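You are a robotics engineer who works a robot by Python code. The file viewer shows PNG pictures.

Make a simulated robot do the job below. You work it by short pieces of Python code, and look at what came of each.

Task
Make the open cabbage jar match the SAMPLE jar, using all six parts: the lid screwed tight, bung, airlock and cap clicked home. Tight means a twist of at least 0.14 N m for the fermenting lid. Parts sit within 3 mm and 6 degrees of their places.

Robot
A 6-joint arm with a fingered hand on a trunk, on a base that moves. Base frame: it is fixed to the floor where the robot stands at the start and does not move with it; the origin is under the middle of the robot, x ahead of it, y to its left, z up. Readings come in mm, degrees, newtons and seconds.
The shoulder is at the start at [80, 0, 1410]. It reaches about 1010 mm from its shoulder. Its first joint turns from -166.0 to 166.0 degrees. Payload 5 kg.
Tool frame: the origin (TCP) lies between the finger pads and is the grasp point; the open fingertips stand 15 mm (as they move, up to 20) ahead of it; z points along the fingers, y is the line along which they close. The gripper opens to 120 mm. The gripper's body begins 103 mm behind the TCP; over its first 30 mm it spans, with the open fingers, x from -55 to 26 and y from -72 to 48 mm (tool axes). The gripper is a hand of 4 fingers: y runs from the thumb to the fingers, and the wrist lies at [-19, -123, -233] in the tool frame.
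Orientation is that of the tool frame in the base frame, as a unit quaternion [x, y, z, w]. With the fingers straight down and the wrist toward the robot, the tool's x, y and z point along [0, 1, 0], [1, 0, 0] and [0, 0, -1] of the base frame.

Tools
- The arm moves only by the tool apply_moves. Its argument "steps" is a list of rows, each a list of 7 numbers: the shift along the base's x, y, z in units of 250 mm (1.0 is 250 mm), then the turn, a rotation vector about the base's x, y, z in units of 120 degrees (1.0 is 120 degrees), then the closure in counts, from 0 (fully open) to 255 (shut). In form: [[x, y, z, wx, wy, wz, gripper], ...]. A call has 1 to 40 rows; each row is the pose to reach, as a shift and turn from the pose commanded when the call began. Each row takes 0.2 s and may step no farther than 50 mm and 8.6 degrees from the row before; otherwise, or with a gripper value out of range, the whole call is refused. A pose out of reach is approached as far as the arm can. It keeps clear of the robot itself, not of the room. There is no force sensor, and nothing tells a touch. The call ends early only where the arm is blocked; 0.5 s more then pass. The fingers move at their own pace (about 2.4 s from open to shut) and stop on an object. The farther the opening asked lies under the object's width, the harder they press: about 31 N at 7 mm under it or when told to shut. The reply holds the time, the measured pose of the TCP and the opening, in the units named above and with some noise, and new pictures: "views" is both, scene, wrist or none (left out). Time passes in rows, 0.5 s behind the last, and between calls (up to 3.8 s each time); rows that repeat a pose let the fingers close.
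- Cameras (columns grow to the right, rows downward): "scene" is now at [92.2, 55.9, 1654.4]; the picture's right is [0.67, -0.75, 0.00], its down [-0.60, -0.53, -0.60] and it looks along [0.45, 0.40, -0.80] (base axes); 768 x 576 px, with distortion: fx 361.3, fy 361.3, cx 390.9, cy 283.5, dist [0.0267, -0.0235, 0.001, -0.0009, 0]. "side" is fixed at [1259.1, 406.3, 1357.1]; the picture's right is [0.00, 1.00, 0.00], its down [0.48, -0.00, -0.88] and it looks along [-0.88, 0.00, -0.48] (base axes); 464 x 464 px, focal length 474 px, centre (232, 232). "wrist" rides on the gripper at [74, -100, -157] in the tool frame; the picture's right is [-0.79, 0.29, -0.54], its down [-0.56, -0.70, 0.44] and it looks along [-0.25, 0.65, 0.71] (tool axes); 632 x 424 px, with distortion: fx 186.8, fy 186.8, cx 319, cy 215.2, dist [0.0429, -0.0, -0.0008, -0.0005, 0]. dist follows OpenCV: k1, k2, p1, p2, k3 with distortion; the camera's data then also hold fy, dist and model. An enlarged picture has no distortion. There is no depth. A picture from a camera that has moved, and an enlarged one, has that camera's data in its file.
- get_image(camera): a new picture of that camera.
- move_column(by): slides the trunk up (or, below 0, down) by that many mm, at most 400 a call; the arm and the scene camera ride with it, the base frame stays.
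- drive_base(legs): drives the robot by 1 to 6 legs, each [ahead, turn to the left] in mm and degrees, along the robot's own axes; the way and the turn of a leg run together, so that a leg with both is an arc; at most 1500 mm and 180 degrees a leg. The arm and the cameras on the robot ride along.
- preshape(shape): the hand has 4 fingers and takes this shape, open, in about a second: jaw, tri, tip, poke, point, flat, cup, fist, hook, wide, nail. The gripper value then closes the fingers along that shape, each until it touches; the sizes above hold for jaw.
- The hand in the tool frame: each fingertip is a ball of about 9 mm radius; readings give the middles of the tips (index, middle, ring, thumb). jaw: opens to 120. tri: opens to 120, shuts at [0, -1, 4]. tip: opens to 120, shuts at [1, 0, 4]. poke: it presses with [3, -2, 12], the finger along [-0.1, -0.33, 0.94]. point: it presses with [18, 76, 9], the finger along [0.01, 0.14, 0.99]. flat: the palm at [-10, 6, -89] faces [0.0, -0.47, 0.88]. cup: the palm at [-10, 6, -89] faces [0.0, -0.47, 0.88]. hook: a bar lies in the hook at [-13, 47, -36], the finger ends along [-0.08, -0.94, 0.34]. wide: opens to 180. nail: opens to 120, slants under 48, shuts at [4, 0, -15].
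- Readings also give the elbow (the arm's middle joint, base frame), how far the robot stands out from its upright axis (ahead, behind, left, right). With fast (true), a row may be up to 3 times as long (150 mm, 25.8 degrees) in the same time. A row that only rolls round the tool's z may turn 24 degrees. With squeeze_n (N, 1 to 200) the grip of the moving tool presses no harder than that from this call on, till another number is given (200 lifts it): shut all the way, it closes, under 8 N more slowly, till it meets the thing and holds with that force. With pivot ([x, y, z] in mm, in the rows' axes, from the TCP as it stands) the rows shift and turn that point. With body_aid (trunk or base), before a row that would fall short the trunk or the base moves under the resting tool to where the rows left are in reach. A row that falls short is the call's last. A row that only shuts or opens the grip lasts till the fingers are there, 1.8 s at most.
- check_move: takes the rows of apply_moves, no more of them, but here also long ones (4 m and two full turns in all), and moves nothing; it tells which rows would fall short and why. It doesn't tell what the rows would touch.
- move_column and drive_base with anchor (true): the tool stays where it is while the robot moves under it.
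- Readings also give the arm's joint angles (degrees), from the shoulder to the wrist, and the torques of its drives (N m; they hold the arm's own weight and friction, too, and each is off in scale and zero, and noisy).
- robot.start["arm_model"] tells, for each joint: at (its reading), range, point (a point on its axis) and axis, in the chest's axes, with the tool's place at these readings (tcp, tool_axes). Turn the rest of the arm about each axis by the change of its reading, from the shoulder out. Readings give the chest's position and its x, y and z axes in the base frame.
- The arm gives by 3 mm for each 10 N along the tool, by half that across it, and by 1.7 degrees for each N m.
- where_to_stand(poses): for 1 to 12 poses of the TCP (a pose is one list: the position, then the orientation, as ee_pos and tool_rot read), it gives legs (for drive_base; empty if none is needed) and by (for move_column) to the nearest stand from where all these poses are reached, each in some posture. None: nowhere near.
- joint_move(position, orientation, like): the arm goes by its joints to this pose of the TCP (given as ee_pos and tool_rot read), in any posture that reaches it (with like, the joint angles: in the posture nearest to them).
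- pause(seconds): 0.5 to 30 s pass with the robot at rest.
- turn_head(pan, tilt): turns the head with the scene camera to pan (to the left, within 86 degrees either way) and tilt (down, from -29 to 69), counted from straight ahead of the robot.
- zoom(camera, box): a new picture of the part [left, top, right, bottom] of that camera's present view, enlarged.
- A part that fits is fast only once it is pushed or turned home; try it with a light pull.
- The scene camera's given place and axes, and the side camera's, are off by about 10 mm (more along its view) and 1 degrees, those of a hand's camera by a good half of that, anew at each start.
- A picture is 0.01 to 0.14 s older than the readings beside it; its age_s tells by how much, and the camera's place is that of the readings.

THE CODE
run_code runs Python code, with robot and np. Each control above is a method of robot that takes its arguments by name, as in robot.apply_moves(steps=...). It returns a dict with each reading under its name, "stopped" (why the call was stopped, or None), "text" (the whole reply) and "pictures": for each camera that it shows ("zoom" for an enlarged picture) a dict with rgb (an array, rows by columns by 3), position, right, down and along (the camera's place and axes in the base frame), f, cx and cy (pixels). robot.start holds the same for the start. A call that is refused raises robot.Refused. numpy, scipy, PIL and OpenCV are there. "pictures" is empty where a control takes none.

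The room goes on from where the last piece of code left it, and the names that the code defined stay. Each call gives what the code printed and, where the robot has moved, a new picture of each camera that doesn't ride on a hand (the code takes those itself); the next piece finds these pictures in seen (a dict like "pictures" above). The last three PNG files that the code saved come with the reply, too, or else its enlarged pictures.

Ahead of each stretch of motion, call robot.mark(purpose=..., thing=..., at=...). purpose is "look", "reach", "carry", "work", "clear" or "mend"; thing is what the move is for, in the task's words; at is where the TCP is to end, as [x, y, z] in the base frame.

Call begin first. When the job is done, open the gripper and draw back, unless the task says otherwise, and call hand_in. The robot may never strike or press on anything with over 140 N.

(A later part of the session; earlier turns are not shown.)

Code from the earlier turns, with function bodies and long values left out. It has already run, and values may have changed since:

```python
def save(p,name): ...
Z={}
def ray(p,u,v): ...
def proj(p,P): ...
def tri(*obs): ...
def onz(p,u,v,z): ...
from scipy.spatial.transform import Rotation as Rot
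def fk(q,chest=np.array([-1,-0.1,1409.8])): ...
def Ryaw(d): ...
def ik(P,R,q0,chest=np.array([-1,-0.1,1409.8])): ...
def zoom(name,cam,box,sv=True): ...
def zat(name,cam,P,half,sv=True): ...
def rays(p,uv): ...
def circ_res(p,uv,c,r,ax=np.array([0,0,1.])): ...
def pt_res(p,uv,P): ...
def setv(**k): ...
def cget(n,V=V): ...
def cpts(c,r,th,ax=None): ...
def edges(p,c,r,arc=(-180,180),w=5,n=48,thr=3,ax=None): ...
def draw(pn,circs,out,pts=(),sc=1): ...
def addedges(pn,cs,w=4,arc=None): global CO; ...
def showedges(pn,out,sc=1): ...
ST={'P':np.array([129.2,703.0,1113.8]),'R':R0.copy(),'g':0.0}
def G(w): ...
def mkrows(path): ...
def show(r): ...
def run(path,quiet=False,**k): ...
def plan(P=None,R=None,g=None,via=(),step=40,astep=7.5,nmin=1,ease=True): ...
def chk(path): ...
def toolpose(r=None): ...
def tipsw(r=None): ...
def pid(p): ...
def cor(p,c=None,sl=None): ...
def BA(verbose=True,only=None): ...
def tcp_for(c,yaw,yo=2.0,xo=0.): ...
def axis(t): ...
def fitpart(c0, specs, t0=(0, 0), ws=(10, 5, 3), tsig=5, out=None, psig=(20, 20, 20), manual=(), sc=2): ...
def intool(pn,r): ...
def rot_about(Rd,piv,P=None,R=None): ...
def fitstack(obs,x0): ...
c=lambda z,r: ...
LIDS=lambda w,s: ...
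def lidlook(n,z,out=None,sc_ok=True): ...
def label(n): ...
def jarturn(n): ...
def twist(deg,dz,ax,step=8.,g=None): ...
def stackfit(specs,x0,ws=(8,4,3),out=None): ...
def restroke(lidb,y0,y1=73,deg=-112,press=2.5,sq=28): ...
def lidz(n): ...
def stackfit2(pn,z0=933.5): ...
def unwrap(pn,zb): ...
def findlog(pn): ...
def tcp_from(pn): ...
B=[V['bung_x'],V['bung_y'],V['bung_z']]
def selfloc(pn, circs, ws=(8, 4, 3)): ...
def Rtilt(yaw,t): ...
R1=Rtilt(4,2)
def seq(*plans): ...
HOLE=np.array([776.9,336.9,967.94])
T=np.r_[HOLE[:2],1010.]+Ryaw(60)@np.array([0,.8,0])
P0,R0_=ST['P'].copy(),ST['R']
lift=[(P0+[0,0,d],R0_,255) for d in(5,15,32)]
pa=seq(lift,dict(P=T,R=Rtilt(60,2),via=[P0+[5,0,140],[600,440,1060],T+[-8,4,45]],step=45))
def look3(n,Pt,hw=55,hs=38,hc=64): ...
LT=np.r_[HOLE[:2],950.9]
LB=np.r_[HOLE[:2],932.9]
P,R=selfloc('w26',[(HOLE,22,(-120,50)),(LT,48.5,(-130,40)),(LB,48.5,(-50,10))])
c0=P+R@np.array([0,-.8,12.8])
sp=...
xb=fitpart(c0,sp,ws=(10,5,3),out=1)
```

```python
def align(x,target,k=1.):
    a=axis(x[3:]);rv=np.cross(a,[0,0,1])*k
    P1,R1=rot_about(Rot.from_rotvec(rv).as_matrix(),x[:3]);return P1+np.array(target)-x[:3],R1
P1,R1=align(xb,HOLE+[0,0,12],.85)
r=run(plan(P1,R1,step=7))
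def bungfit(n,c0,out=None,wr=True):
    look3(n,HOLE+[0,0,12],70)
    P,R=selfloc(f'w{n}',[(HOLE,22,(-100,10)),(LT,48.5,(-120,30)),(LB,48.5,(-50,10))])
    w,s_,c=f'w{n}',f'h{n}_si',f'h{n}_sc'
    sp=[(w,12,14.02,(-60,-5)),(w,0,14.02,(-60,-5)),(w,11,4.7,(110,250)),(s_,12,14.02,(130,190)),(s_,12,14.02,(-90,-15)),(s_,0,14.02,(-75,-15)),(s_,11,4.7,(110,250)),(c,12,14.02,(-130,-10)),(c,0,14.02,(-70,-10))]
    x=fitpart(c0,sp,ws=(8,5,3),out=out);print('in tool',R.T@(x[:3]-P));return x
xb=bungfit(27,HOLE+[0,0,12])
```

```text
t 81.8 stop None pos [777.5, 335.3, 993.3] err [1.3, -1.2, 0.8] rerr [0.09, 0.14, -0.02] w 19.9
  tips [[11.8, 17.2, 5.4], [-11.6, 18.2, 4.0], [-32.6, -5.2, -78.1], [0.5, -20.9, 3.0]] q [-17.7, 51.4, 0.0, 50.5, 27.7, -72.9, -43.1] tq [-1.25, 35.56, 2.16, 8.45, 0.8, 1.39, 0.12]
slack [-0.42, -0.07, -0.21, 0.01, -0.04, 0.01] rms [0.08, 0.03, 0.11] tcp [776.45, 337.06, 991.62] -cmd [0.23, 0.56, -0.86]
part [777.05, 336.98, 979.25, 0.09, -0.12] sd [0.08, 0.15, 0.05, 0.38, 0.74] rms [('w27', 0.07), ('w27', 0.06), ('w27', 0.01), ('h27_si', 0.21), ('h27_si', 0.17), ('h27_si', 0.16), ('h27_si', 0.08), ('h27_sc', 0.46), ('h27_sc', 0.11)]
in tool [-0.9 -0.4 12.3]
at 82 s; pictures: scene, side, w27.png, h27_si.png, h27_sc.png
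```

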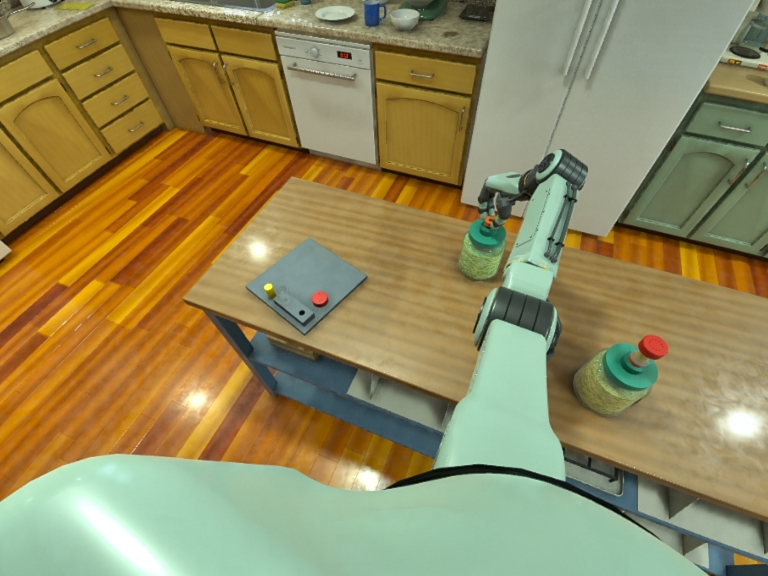

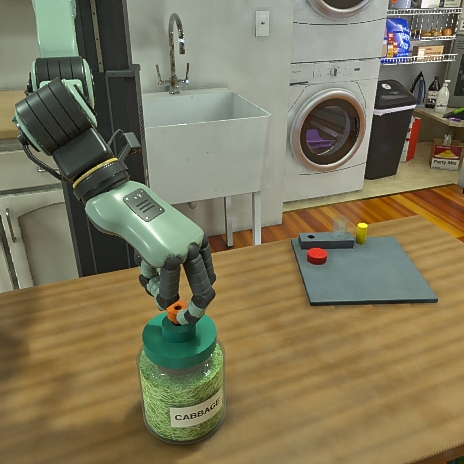

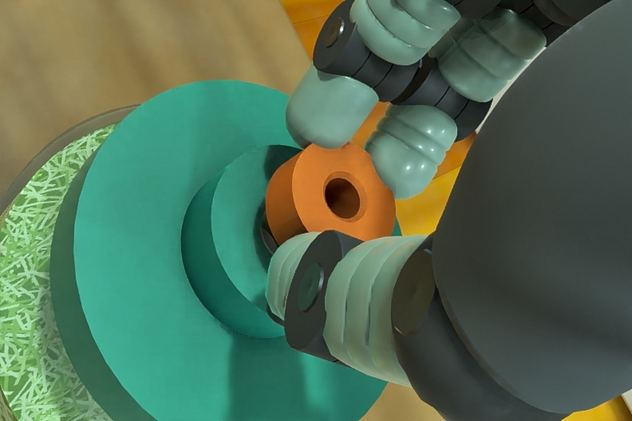

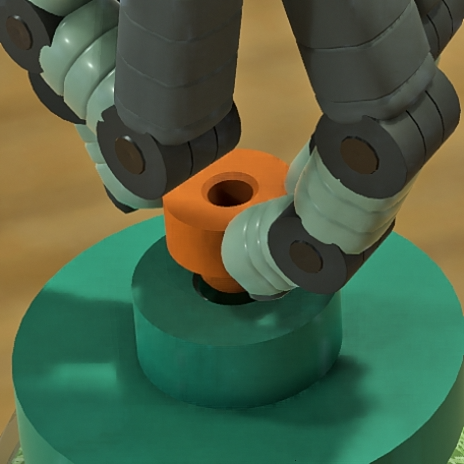

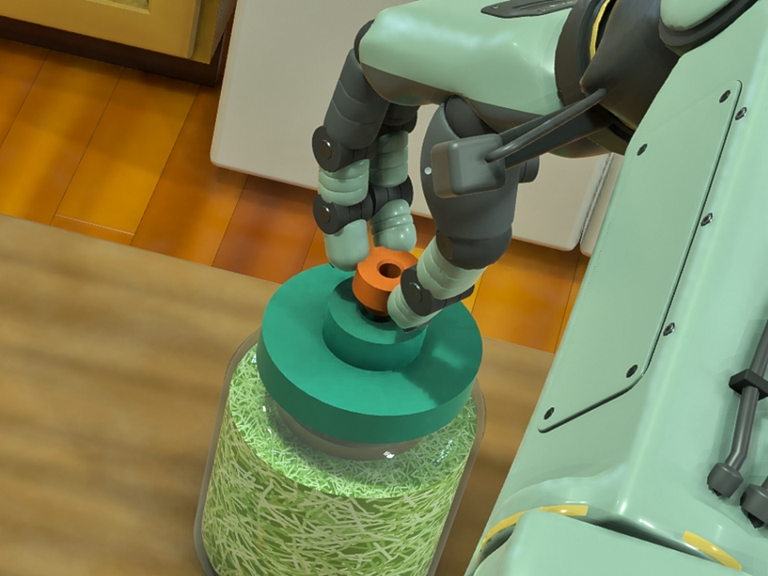

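```python
Pi=ST['P']+np.r_[HOLE[:2]-xb[:2],0];R1=ST['R'];gap=xb[2]-HOLE[2]
robot.mark(purpose='work',thing='bung',at=(Pi-[0,0,gap]).tolist())
r=run([(Pi-[0,0,d],R1,255) for d in(3,6.5)],quiet=True)
r=run([(Pi-[0,0,d],R1,255) for d in(8,10.5,gap+2,gap+4,gap+6)],squeeze_n=28)
xb=bungfit(28,HOLE+[0,0,.5])
```

```text
t 84.0 stop None pos [776.4, 335.9, 979.6] err [0.3, -0.5, 4.4] rerr [0.25, -0.14, -0.03] w 18.3
  tips [[10.7, 17.0, 4.1], [-11.9, 17.5, 3.7], [-32.6, -5.2, -78.1], [0.3, -19.8, 2.9]] q [-17.7, 51.3, 0.0, 48.3, 28.1, -70.9, -44.3] tq [0.03, 30.2, 2.08, 5.49, -0.37, 1.16, -0.07]
slack [-0.22, -0.19, 0.58, 0.02, -0.01, -0.01] rms [0.06, 0.1, 0.11] tcp [776.28, 336.66, 979.72] -cmd [0.21, 0.24, 4.55]
part [776.98, 336.76, 968.11, -0.03, 0.17] sd [0.09, 0.16, 0.05, 0.39, 0.78] rms [('w28', 0.01), ('w28', 0.03), ('w28', 0.05), ('h28_si', 0.17), ('h28_si', 0.23), ('h28_si', 0.09), ('h28_si', 0.1), ('h28_sc', 0.53), ('h28_sc', 0.09)]
in tool [-0.8 -0.2 11.6]
at 84 s; pictures: scene, side, w28.png, h28_si.png, h28_sc.png
```

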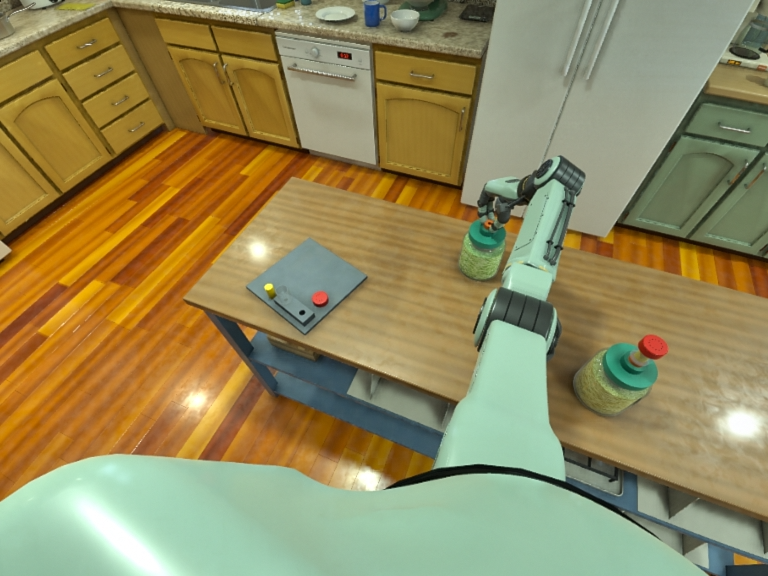

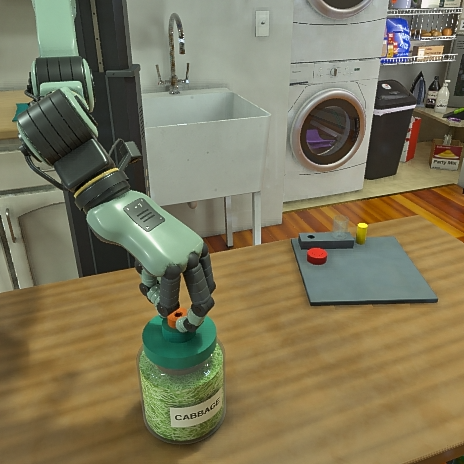

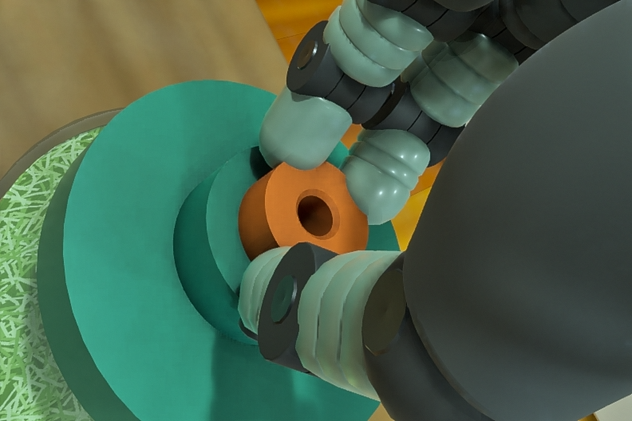

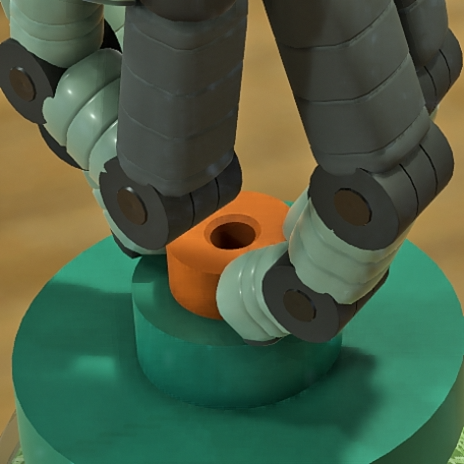

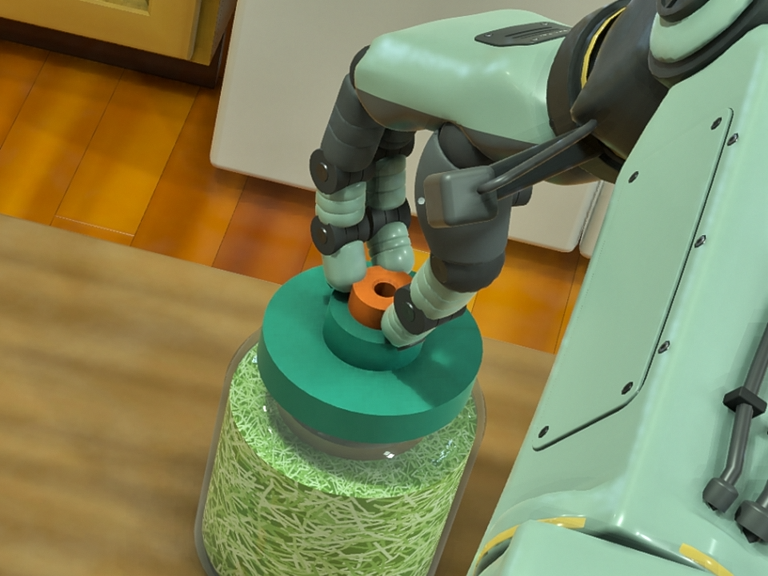

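```python
r=run([(Pi-[0,0,d],R1,255) for d in(gap+2,gap-1.6)])
xb=bungfit(29,HOLE+[0,0,.5]);lidz(29)
```

```text
t 84.7 stop None pos [775.7, 336.8, 980.0] err [-0.4, 0.4, -2.8] rerr [-0.05, 0.07, -0.13] w 17.7
  tips [[10.7, 15.8, 3.8], [-11.9, 17.5, 3.7], [-32.6, -5.2, -78.1], [0.3, -19.8, 2.9]] q [-17.7, 51.2, 0.0, 49.2, 27.8, -71.6, -43.8] tq [-1.38, 37.42, 2.37, 9.1, 1.01, 1.7, 0.14]
slack [0.17, 0.23, 1.5, -0.04, 0.04, -0.04] rms [0.08, 0.1, 0.1] tcp [776.09, 336.68, 980.76] -cmd [0.02, 0.26, -2.01]
part [777.0, 336.79, 968.16, -0.12, 0.22] sd [0.09, 0.15, 0.05, 0.39, 0.78] rms [('w29', 0.02), ('w29', 0.03), ('w29', 0.05), ('h29_si', 0.18), ('h29_si', 0.22), ('h29_si', 0.07), ('h29_si', 0.09), ('h29_sc', 0.51), ('h29_sc', 0.08)]
in tool [-1.  -0.1 12.6]
lid bottom z 932.92
at 85 s; pictures: scene, side, w29.png, h29_si.png, h29_sc.png
```

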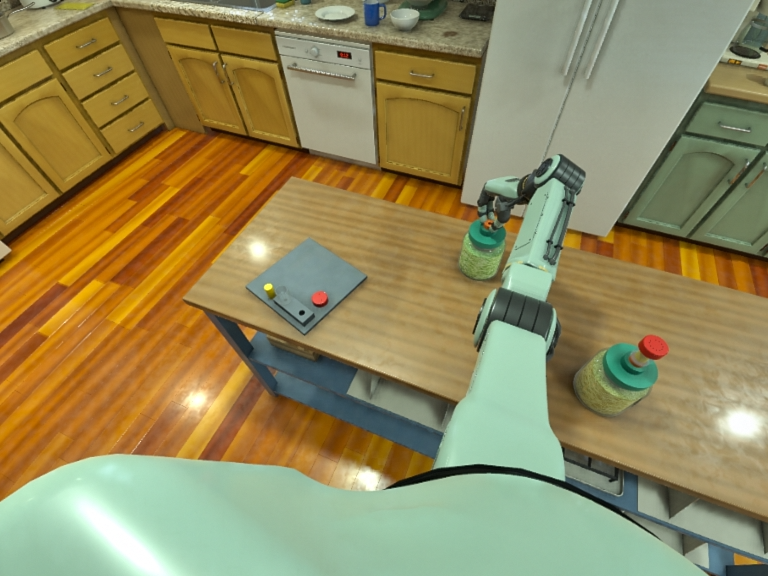

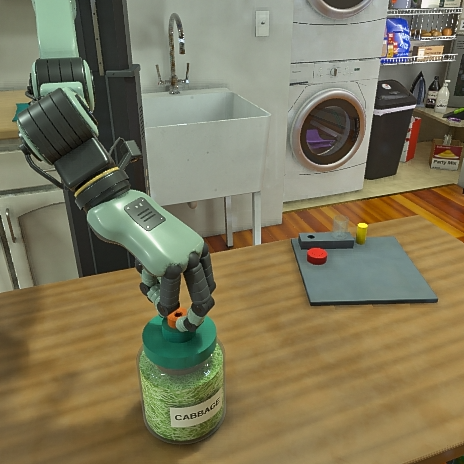

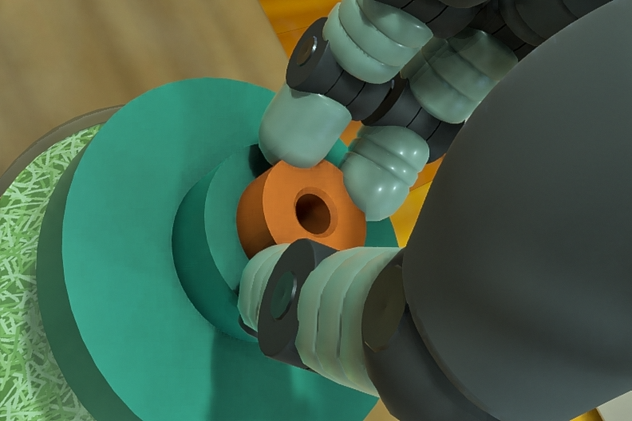

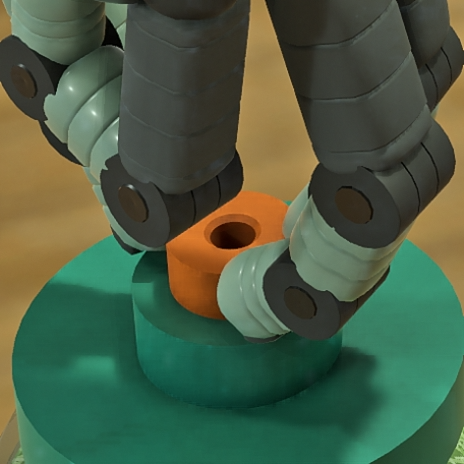

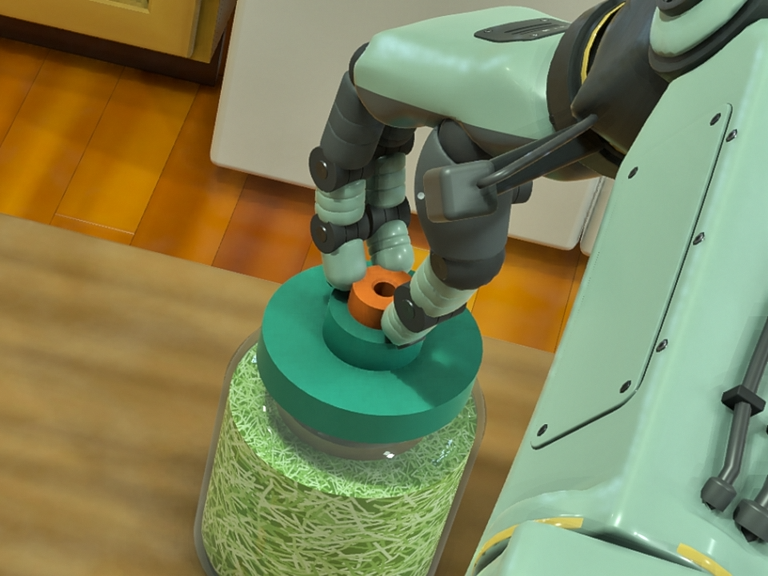

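```python
BUNG=np.array([777.0,336.8,980.1])
av=stackfit([('w23a','t','r',(100,260)),('w23a','t','ri',(-180,180)),('w23a','b','r',(-60,60)),('h23_si','t','r',(100,260)),('h23_si','b','r',(-60,60)),('air_sc','t','r',(100,260)),('air_sc','t','ri',(-180,180)),('air_sc','b','r',(-60,60)),('w1b','t','r',(-180,180))],dict(x=305.2,y=645.3,t=883,b=836.3,r=17.3,ri=14.6),ws=(5,4,3),out=1)
print(tri((cor(Z['w23a']),341,192),(cor(Z['air_sc']),325,203)))
```

```text
{'x': 304.94, 'y': 646.12, 't': 882.2, 'b': 834.73, 'r': 16.73, 'ri': 14.5} 0.24
(array([305.1, 646.1, 869.9]), [0.11587843473065834, 0.11587843473059048])
at 85 s; pictures: s_h23_si.png, s_air_sc.png, s_w1b.png
```

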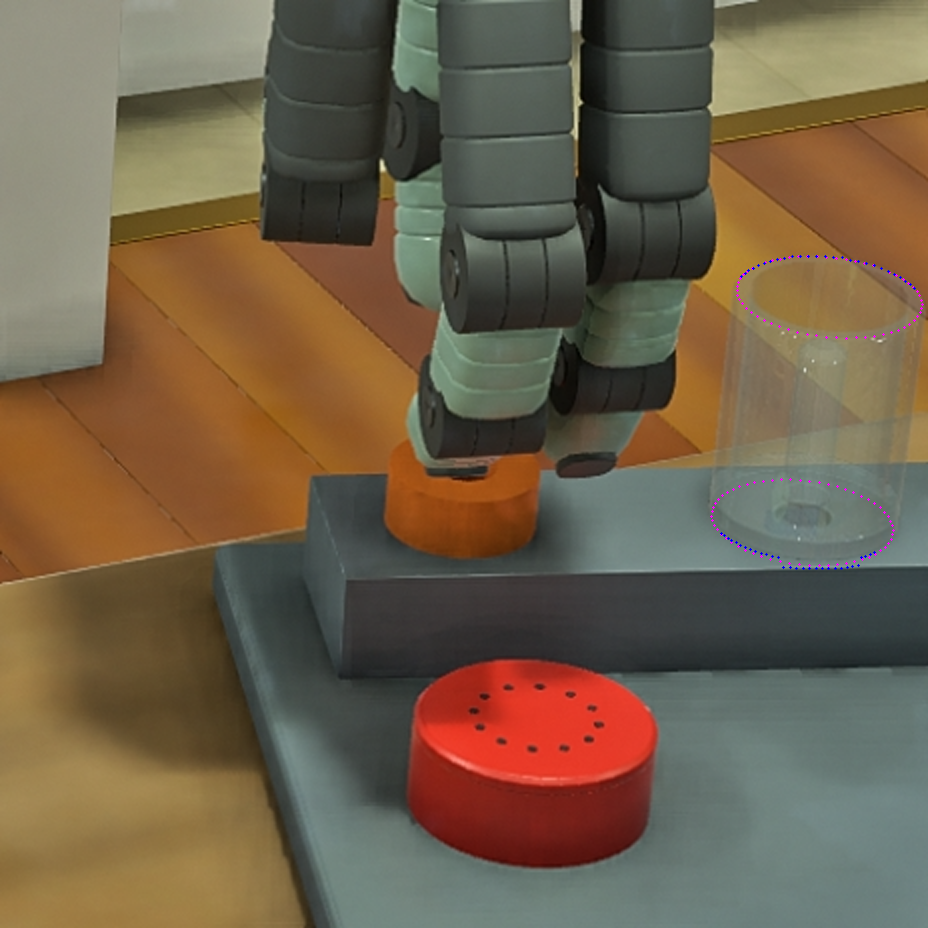

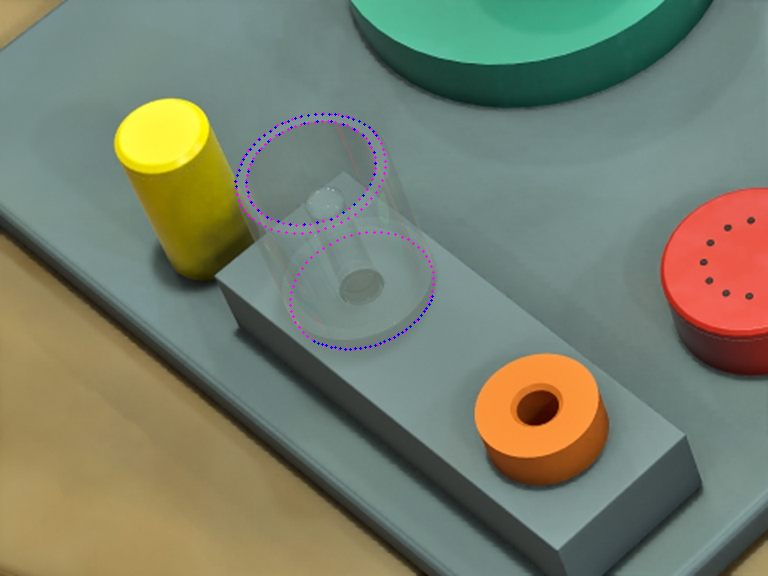

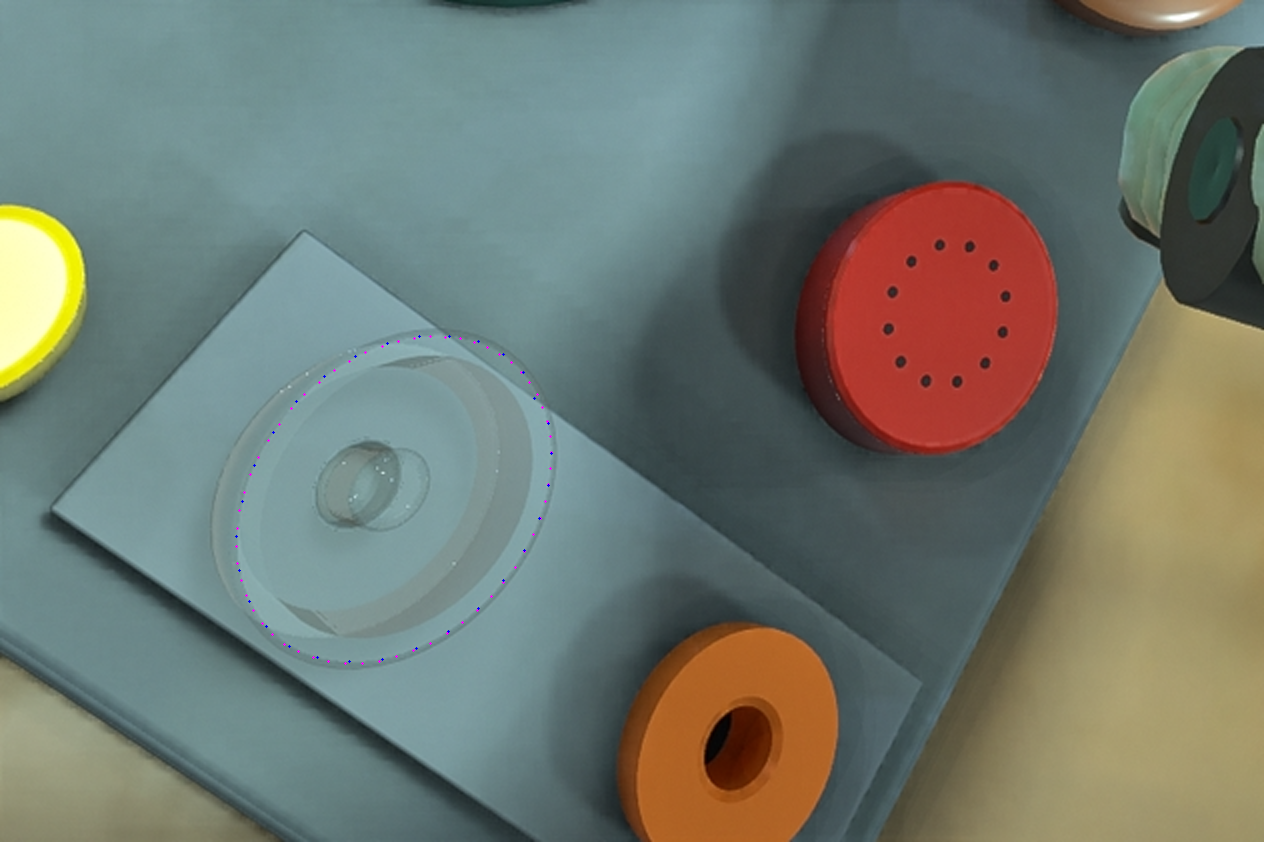

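```python
Pn=Pi-[0,0,gap+.3];op=G(40)
robot.mark(purpose='clear',thing='bung',at=(Pn+[0,0,35]).tolist())
r=run([(Pn,R1,255),(Pn,R1,op),(Pn+[0,0,8],R1,op),(Pn+[0,0,30],R1,G(44))],quiet=True)
AIR=np.array([305.0,646.1,836.2]);OFF=np.array([.4,.7,-.5])
T=tcp_for(AIR+[0,0,28],4,yo=-.8,xo=-.3)
robot.mark(purpose='reach',thing='airlock',at=T.tolist())
pa=plan(T+[0,0,45],Ryaw(4),G(56),via=[[720,380,1045],[335,620,1020]],step=45)
r=run(pa)
zat('w30','wrist',AIR+[0,0,25],70);zat('h30_si','side',AIR+[0,0,30],38);zat('j30_si','side',BUNG,38,sv=False);zat('j30_sc','scene',BUNG,64,sv=False)
draw('w30',[(AIR+[0,0,46],16.7),(AIR,17.5),(AIR+[0,0,34],4.5),'bell','cap'],'a.png',sc=2)
```

```text
t 90.5 stop None pos [307.3, 646.2, 910.8] err [1.9, 0.4, 1.1] rerr [-0.32, -0.01, -0.03] w 55.0
  tips [[10.8, 37.3, 4.4], [-10.9, 36.3, 4.7], [-33.0, -8.7, -65.4], [0.8, -38.0, 3.3]] q [-80.4, 39.2, 0.0, 61.4, -36.0, -90.6, 72.6] tq [-1.36, 30.55, 2.3, 7.91, -1.59, 0.79, 0.14]
at 90 s; pictures: scene, side, w30.png, h30_si.png, a.png
```

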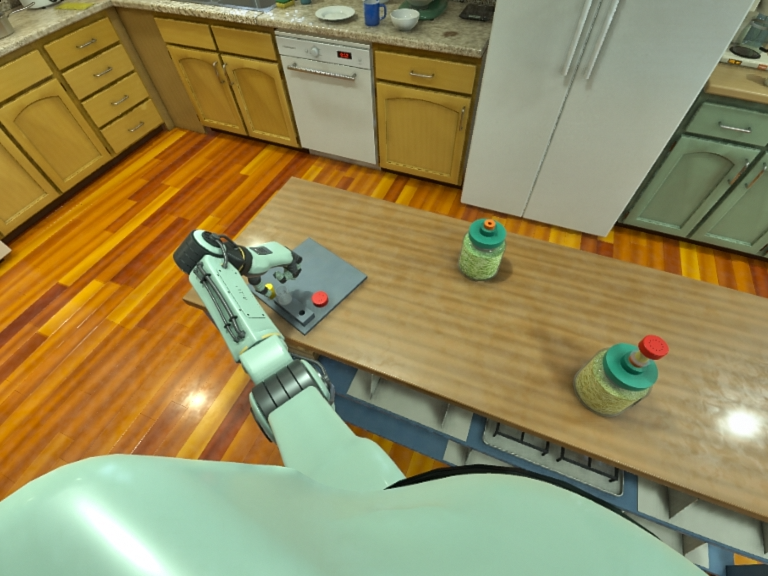

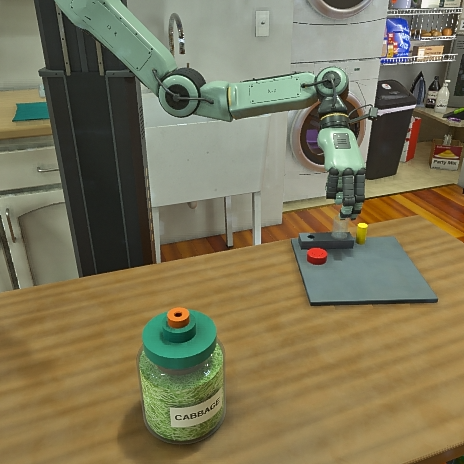

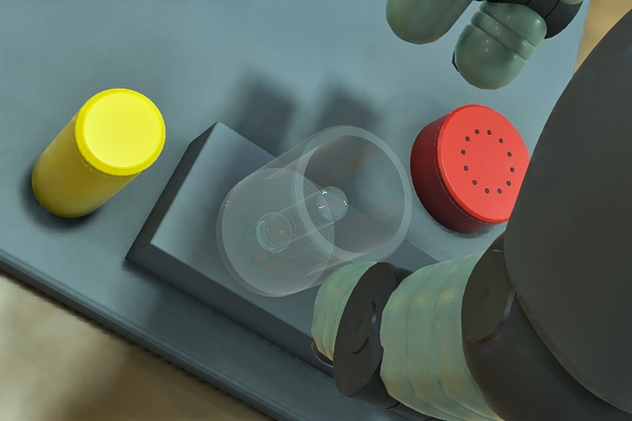

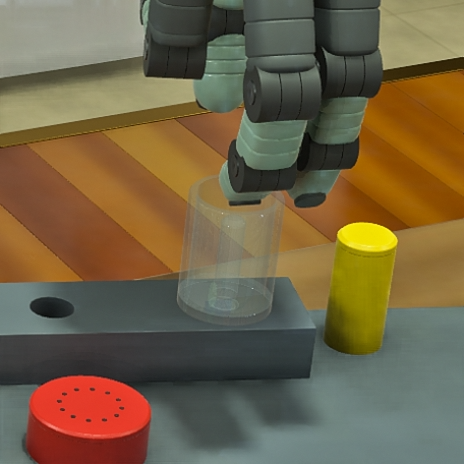

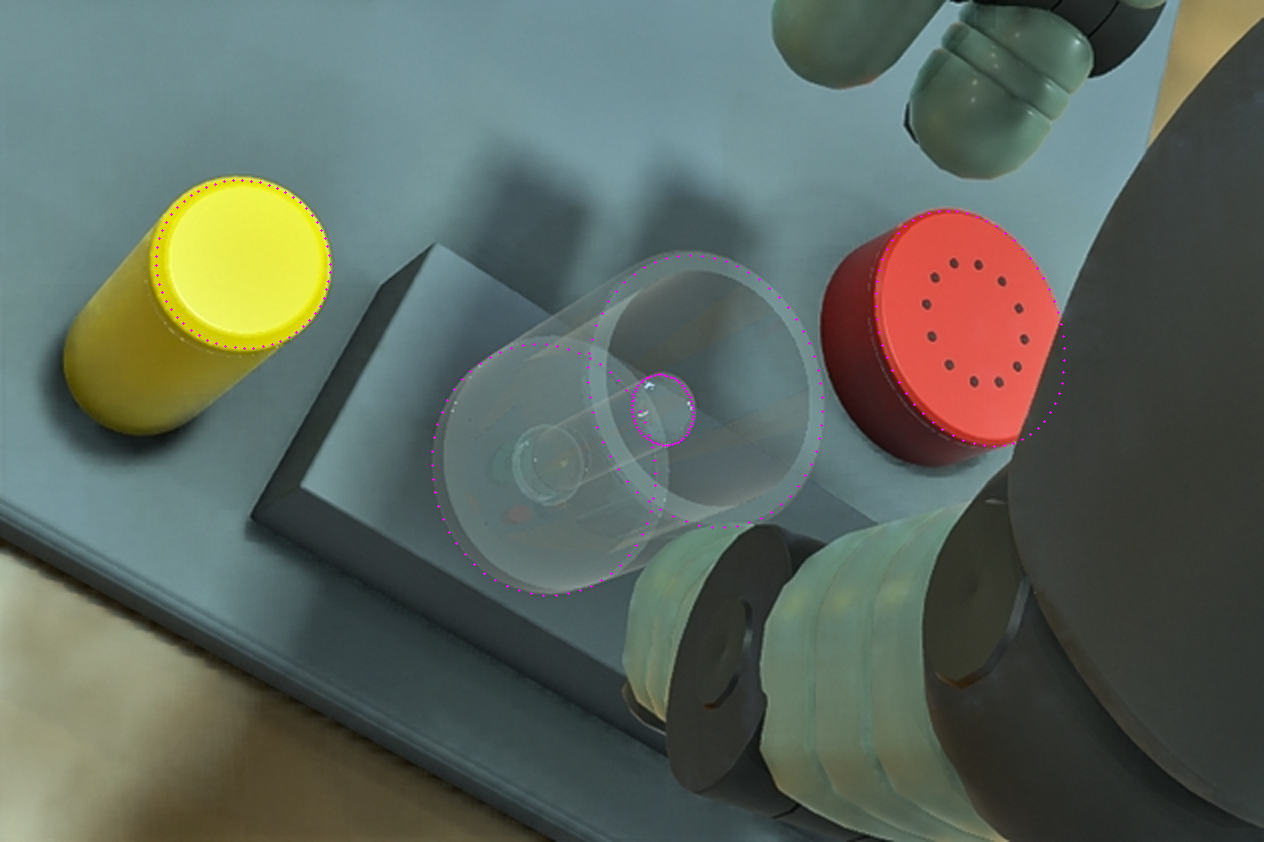

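```python
av=stackfit([('w30','t','r',(100,260)),('w30','t','ri',(-180,180)),('w30','b','R',(-60,60)),('h30_si','b','R',(-60,60)),('w23a','t','ri',(-180,180)),('air_sc','t','ri',(-180,180))],dict(x=305.,y=646.1,t=882.2,b=836.3,r=16.7,R=17.3,ri=14.5),ws=(4,3))
bv=stackfit([('j30_si','t',14.02,(-180,180)),('j30_si','b',14.02,(-60,60)),('j30_sc','t',14.02,(-180,180)),('j30_si','h','hr',(110,250))],dict(x=777,y=336.8,t=980.1,b=968.1,h=979,hr=4.7),ws=(4,3))
pa=plan(T,g=G(48),step=18)+[(T,ST['R'],255)]
r=run(pa,squeeze_n=20)
zat('w31','wrist',AIR+[0,0,25],53);zat('h31_si','side',AIR+[0,0,30],38)
draw('w31',[(AIR+[0,0,46],16.7),(AIR,17.3),(AIR+[0,0,34],4.5)],'a.png',sc=2)
```

```text
{'x': 305.08, 'y': 646.11, 't': 882.22, 'b': 836.57, 'r': 17.03, 'R': 17.62, 'ri': 14.48} 0.13
{'x': 776.89, 'y': 336.91, 't': 980.13, 'b': 968.11, 'h': 978.92, 'hr': 4.75} 0.04
t 92.8 stop None pos [305.3, 645.7, 864.0] err [-0.1, -0.1, -0.7] rerr [-0.16, -0.01, 0.13] w 29.8
  tips [[11.0, 22.2, 6.1], [-11.3, 21.8, 5.4], [-33.1, -8.1, -65.5], [-0.3, -26.5, 4.5]] q [-80.5, 38.9, 0.0, 54.3, -36.1, -84.6, 77.1] tq [-1.12, 30.86, 2.14, 7.65, -1.62, 0.82, 0.19]
at 93 s; pictures: scene, side, w31.png, h31_si.png, a.png
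```

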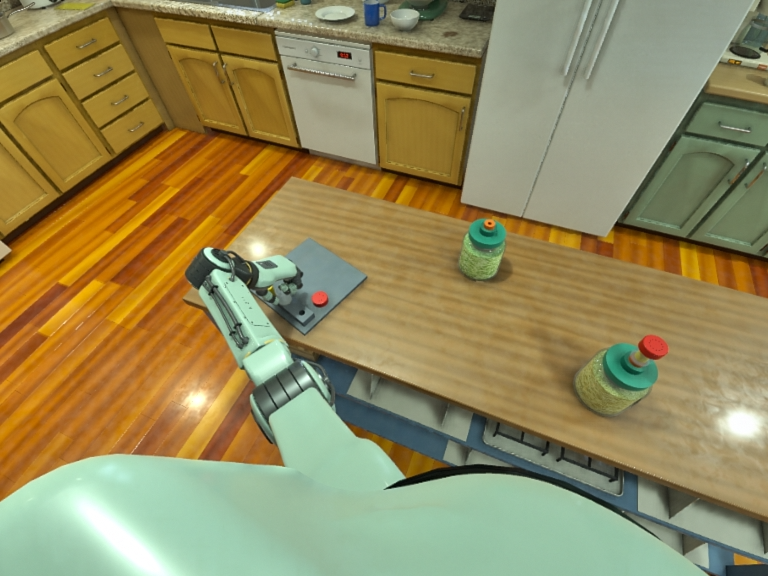

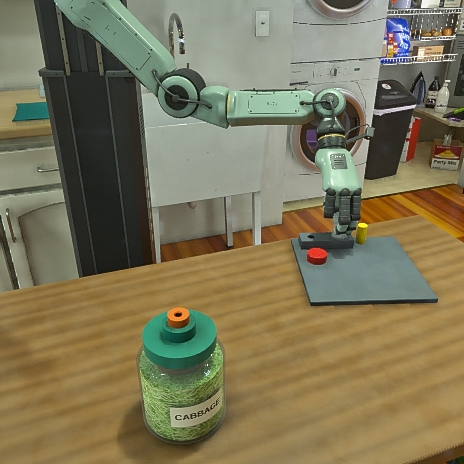

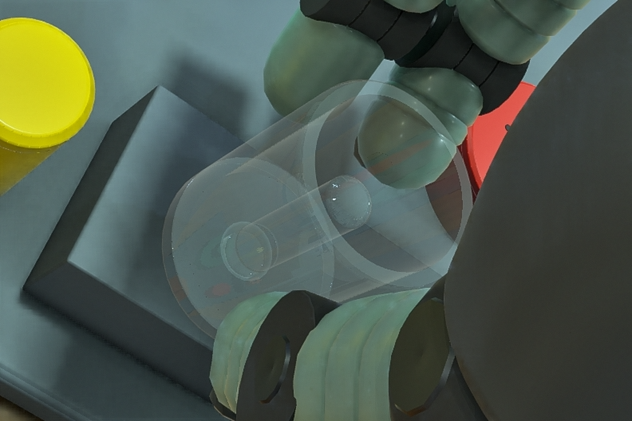

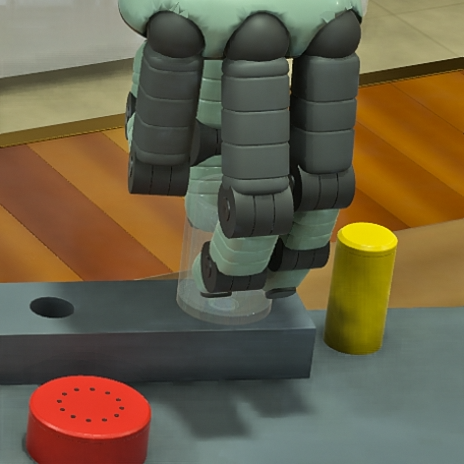

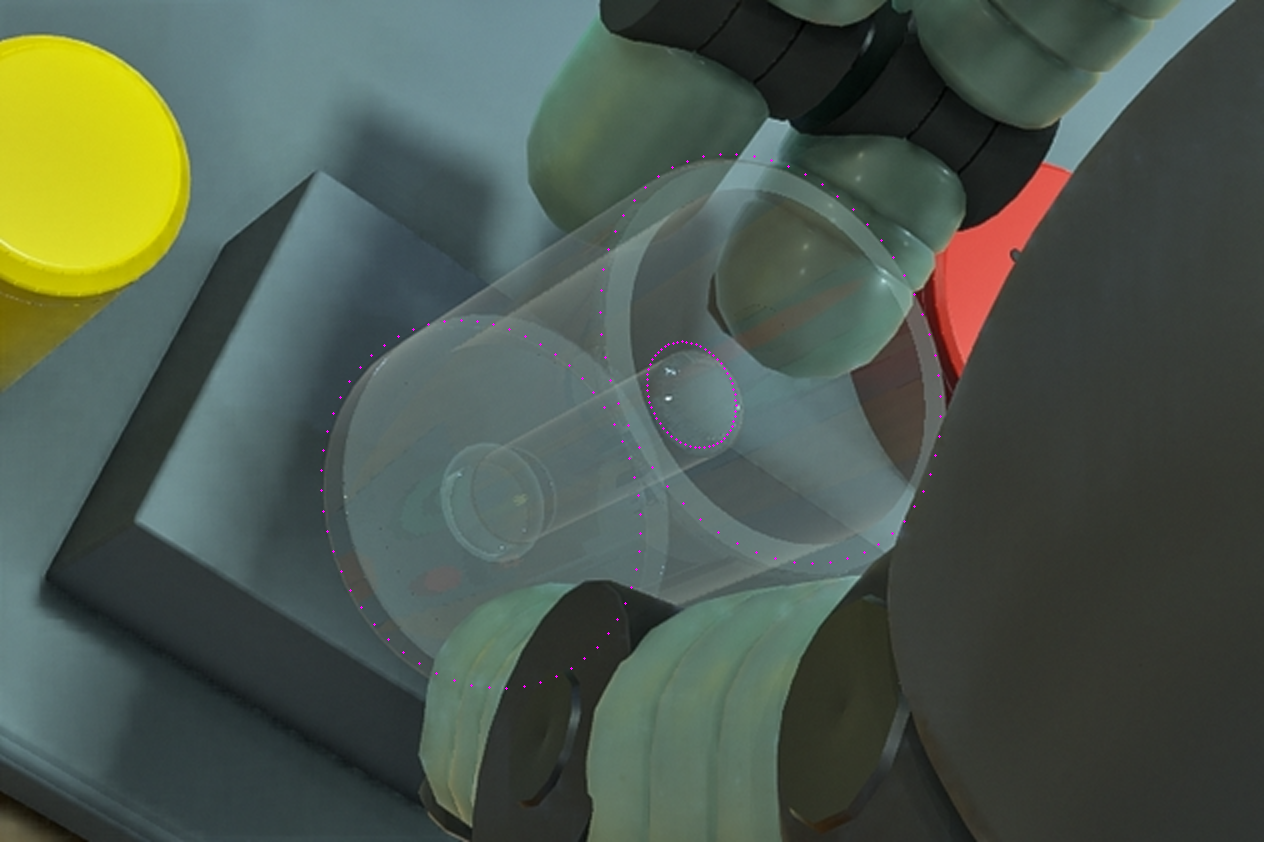

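```python
BUNG=np.array([776.9,336.9,980.1])
T=np.r_[BUNG[:2],1034.]+Ryaw(60)@np.array([.5,1.0,0])-[.2,.4,0]
robot.mark(purpose='carry',thing='airlock',at=[777.,337.5,1008.])
P0,R0_=ST['P'].copy(),ST['R']
lift=[(P0+[0,0,d],R0_,255) for d in(5,15,32)]
pa=seq(lift,dict(P=T,R=Ryaw(60),via=[P0+[5,0,150],[600,460,1085],T+[-8,4,42]],step=45))
r=run(pa)
look3(32,BUNG+[0,0,35],85,42)
```

```text
t 97.3 stop None pos [778.1, 338.5, 1032.3] err [1.3, 0.9, -1.7] rerr [0.14, 0.08, -0.38] w 26.9
  tips [[10.9, 20.9, 4.9], [-12.4, 20.8, 4.4], [-32.9, -5.1, -78.0], [0.4, -23.9, 3.3]] q [-18.7, 54.2, 0.0, 52.7, 23.9, -78.3, -39.7] tq [-1.9, 36.41, 2.24, 8.58, 0.79, 1.38, 0.11]
at 97 s; pictures: scene, side, w32.png, h32_si.png, h32_sc.png
```

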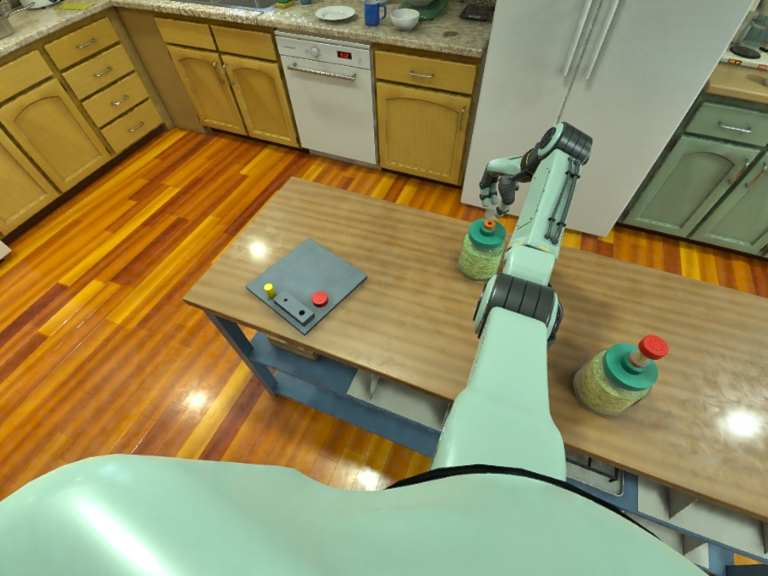

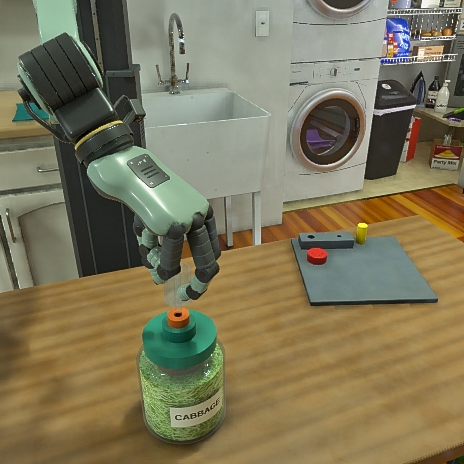

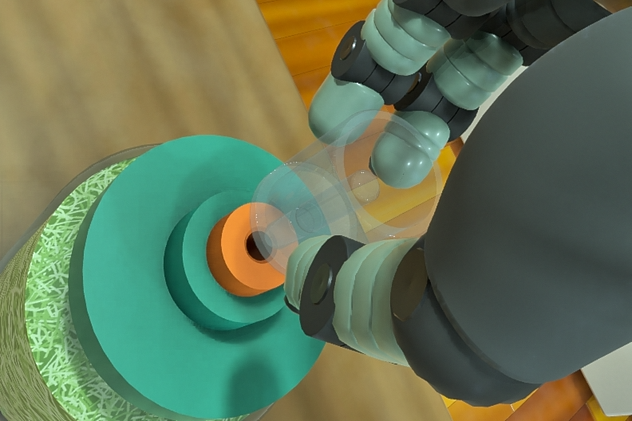

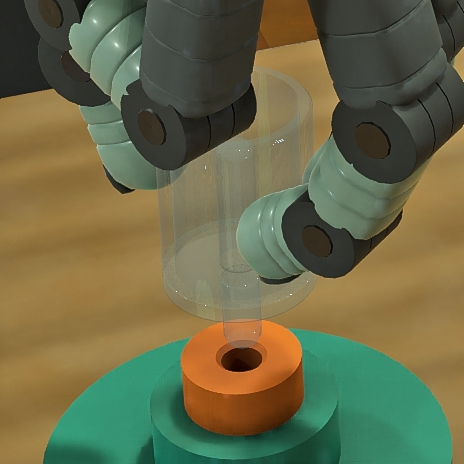

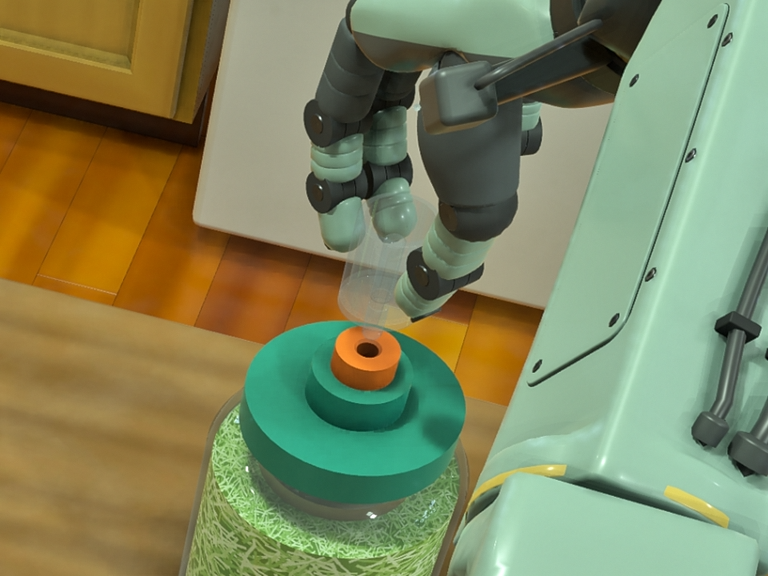

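```python
def airfit(n,c0,out=None,t0=(0,0)):
    P,R=selfloc(f'w{n}',[(HOLE,22,(-90,40)),(LT,48.5,(-120,40)),(LB,48.5,(-50,10))])
    w,s_,c=f'w{n}b',f'h{n}_si',f'h{n}_sc'
    zat(w,'wrist',np.array(c0)+[0,0,22],53,sv=False)
    sp=[(w,0,17.6,(-65,0)),(w,45.7,14.5,(-180,180)),(w,45.7,17.1,(110,230)),(s_,0,17.6,(-70,30)),(s_,45.7,17.1,(90,150)),(s_,45.7,14.5,(30,150)),(c,0,17.6,(-70,-10))]
    x=fitpart(c0,sp,t0=t0,ws=(8,5,3),out=out);print('in tool',R.T@(x[:3]-P));return x
P,R=toolpose()
xa=airfit(32,P+R@np.array([-.5,-1,27.5]),1)
```

```text
slack [-0.13, -0.55, 0.47, 0.1, -0.01, 0.01] rms [0.04, 0.17, 0.1] tcp [778.16, 338.66, 1032.27] -cmd [1.39, 1.04, -1.73]
part [778.47, 338.03, 1004.58, 0.07, 1.18] sd [0.12, 0.2, 0.07, 0.22, 0.28] rms [('w32b', 0.11), ('w32b', 0.13), ('w32b', 0.21), ('h32_si', 0.23), ('h32_si', 0.2), ('h32_si', 0.11), ('h32_sc', 0.38)]
in tool [-0.7 -0.4 27.7]
at 97 s; pictures: f_w32b.png, f_h32_si.png, f_h32_sc.png
```

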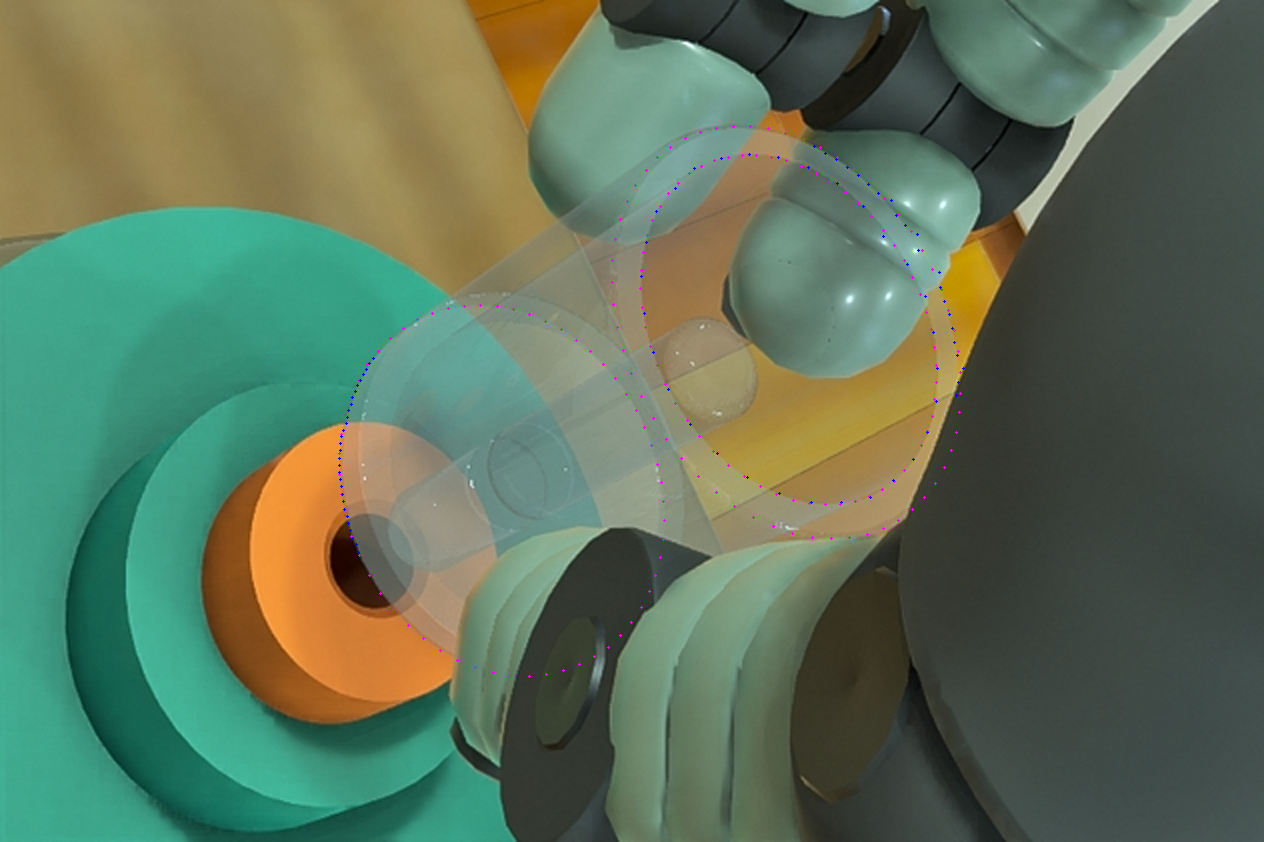

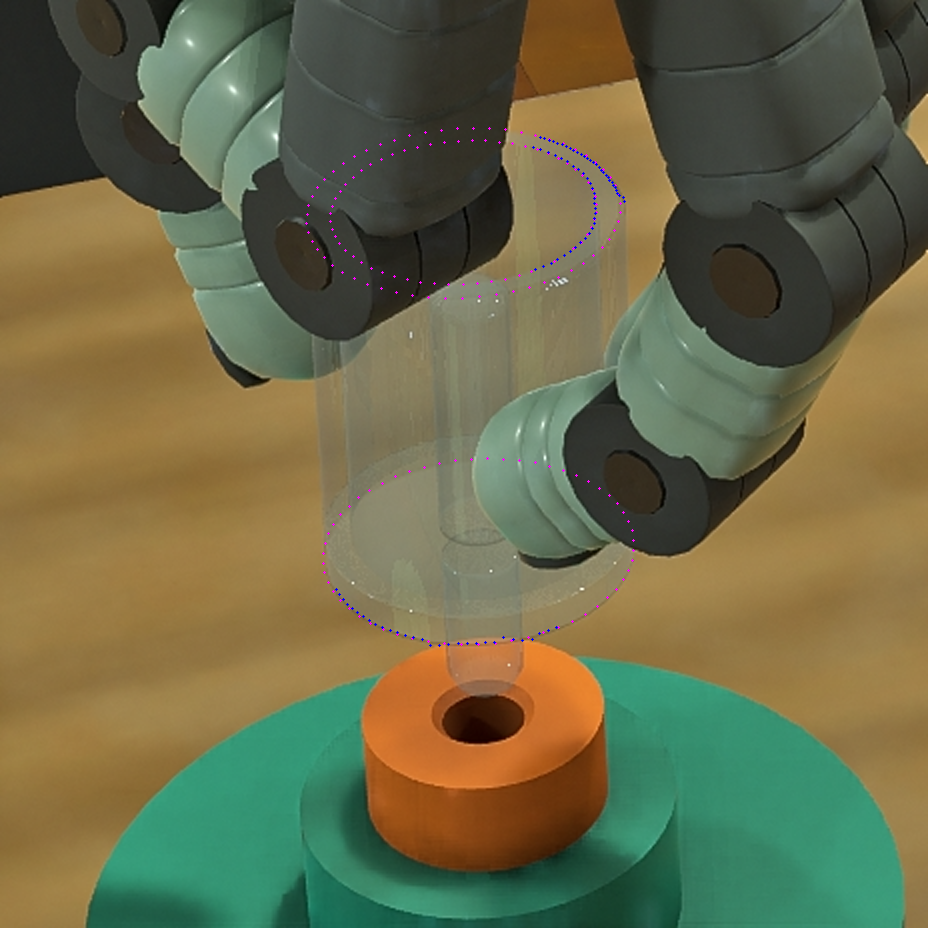

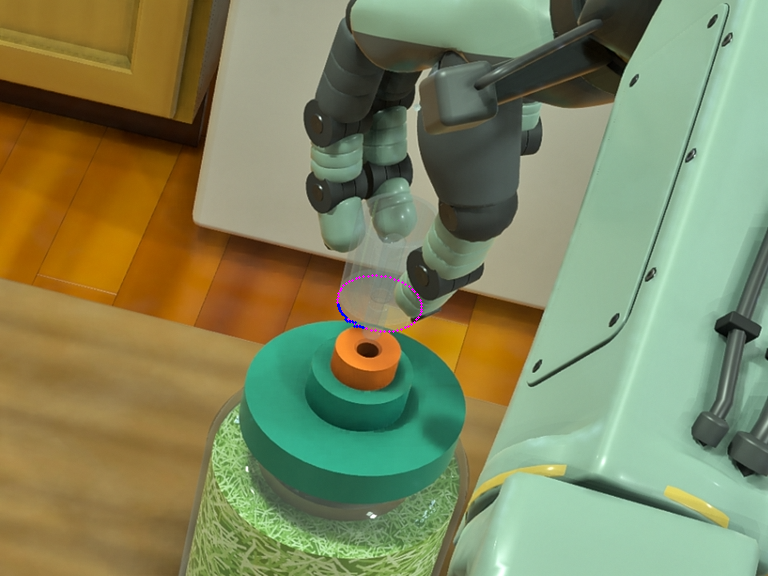

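```python
P1,R1=align(xa,BUNG+[0,0,18],.9);P1=P1+np.array([1.39,1.04,-1.73])-[.6,.6,-.8]
r=run(plan(P1,R1,step=4))
look3(33,BUNG+[0,0,30],85,42)
xa=airfit(33,BUNG+[0,0,18])
```

```text
t 98.1 stop None pos [776.5, 337.2, 1025.2] err [0.5, 0.8, -1.4] rerr [0.1, -0.01, -0.27] w 26.9
  tips [[10.9, 20.9, 4.9], [-12.4, 20.8, 4.4], [-32.9, -5.1, -78.0], [0.4, -23.9, 3.3]] q [-18.4, 53.0, 0.0, 53.6, 25.1, -77.6, -40.3] tq [-1.51, 36.21, 2.13, 7.97, 0.82, 1.46, 0.14]
slack [-0.38, -0.05, -0.06, -0.0, -0.04, 0.0] rms [0.04, 0.17, 0.08] tcp [776.22, 337.15, 1024.42] -cmd [0.26, 0.77, -2.15]
part [776.35, 336.93, 997.21, -0.15, 0.21] sd [0.12, 0.2, 0.06, 0.22, 0.28] rms [('w33b', 0.13), ('w33b', 0.09), ('w33b', 0.25), ('h33_si', 0.2), ('h33_si', 0.11), ('h33_si', 0.16), ('h33_sc', 0.11)]
in tool [-0.6 -0.7 27.2]
at 98 s; pictures: scene, side, w33.png, h33_si.png, h33_sc.png
```

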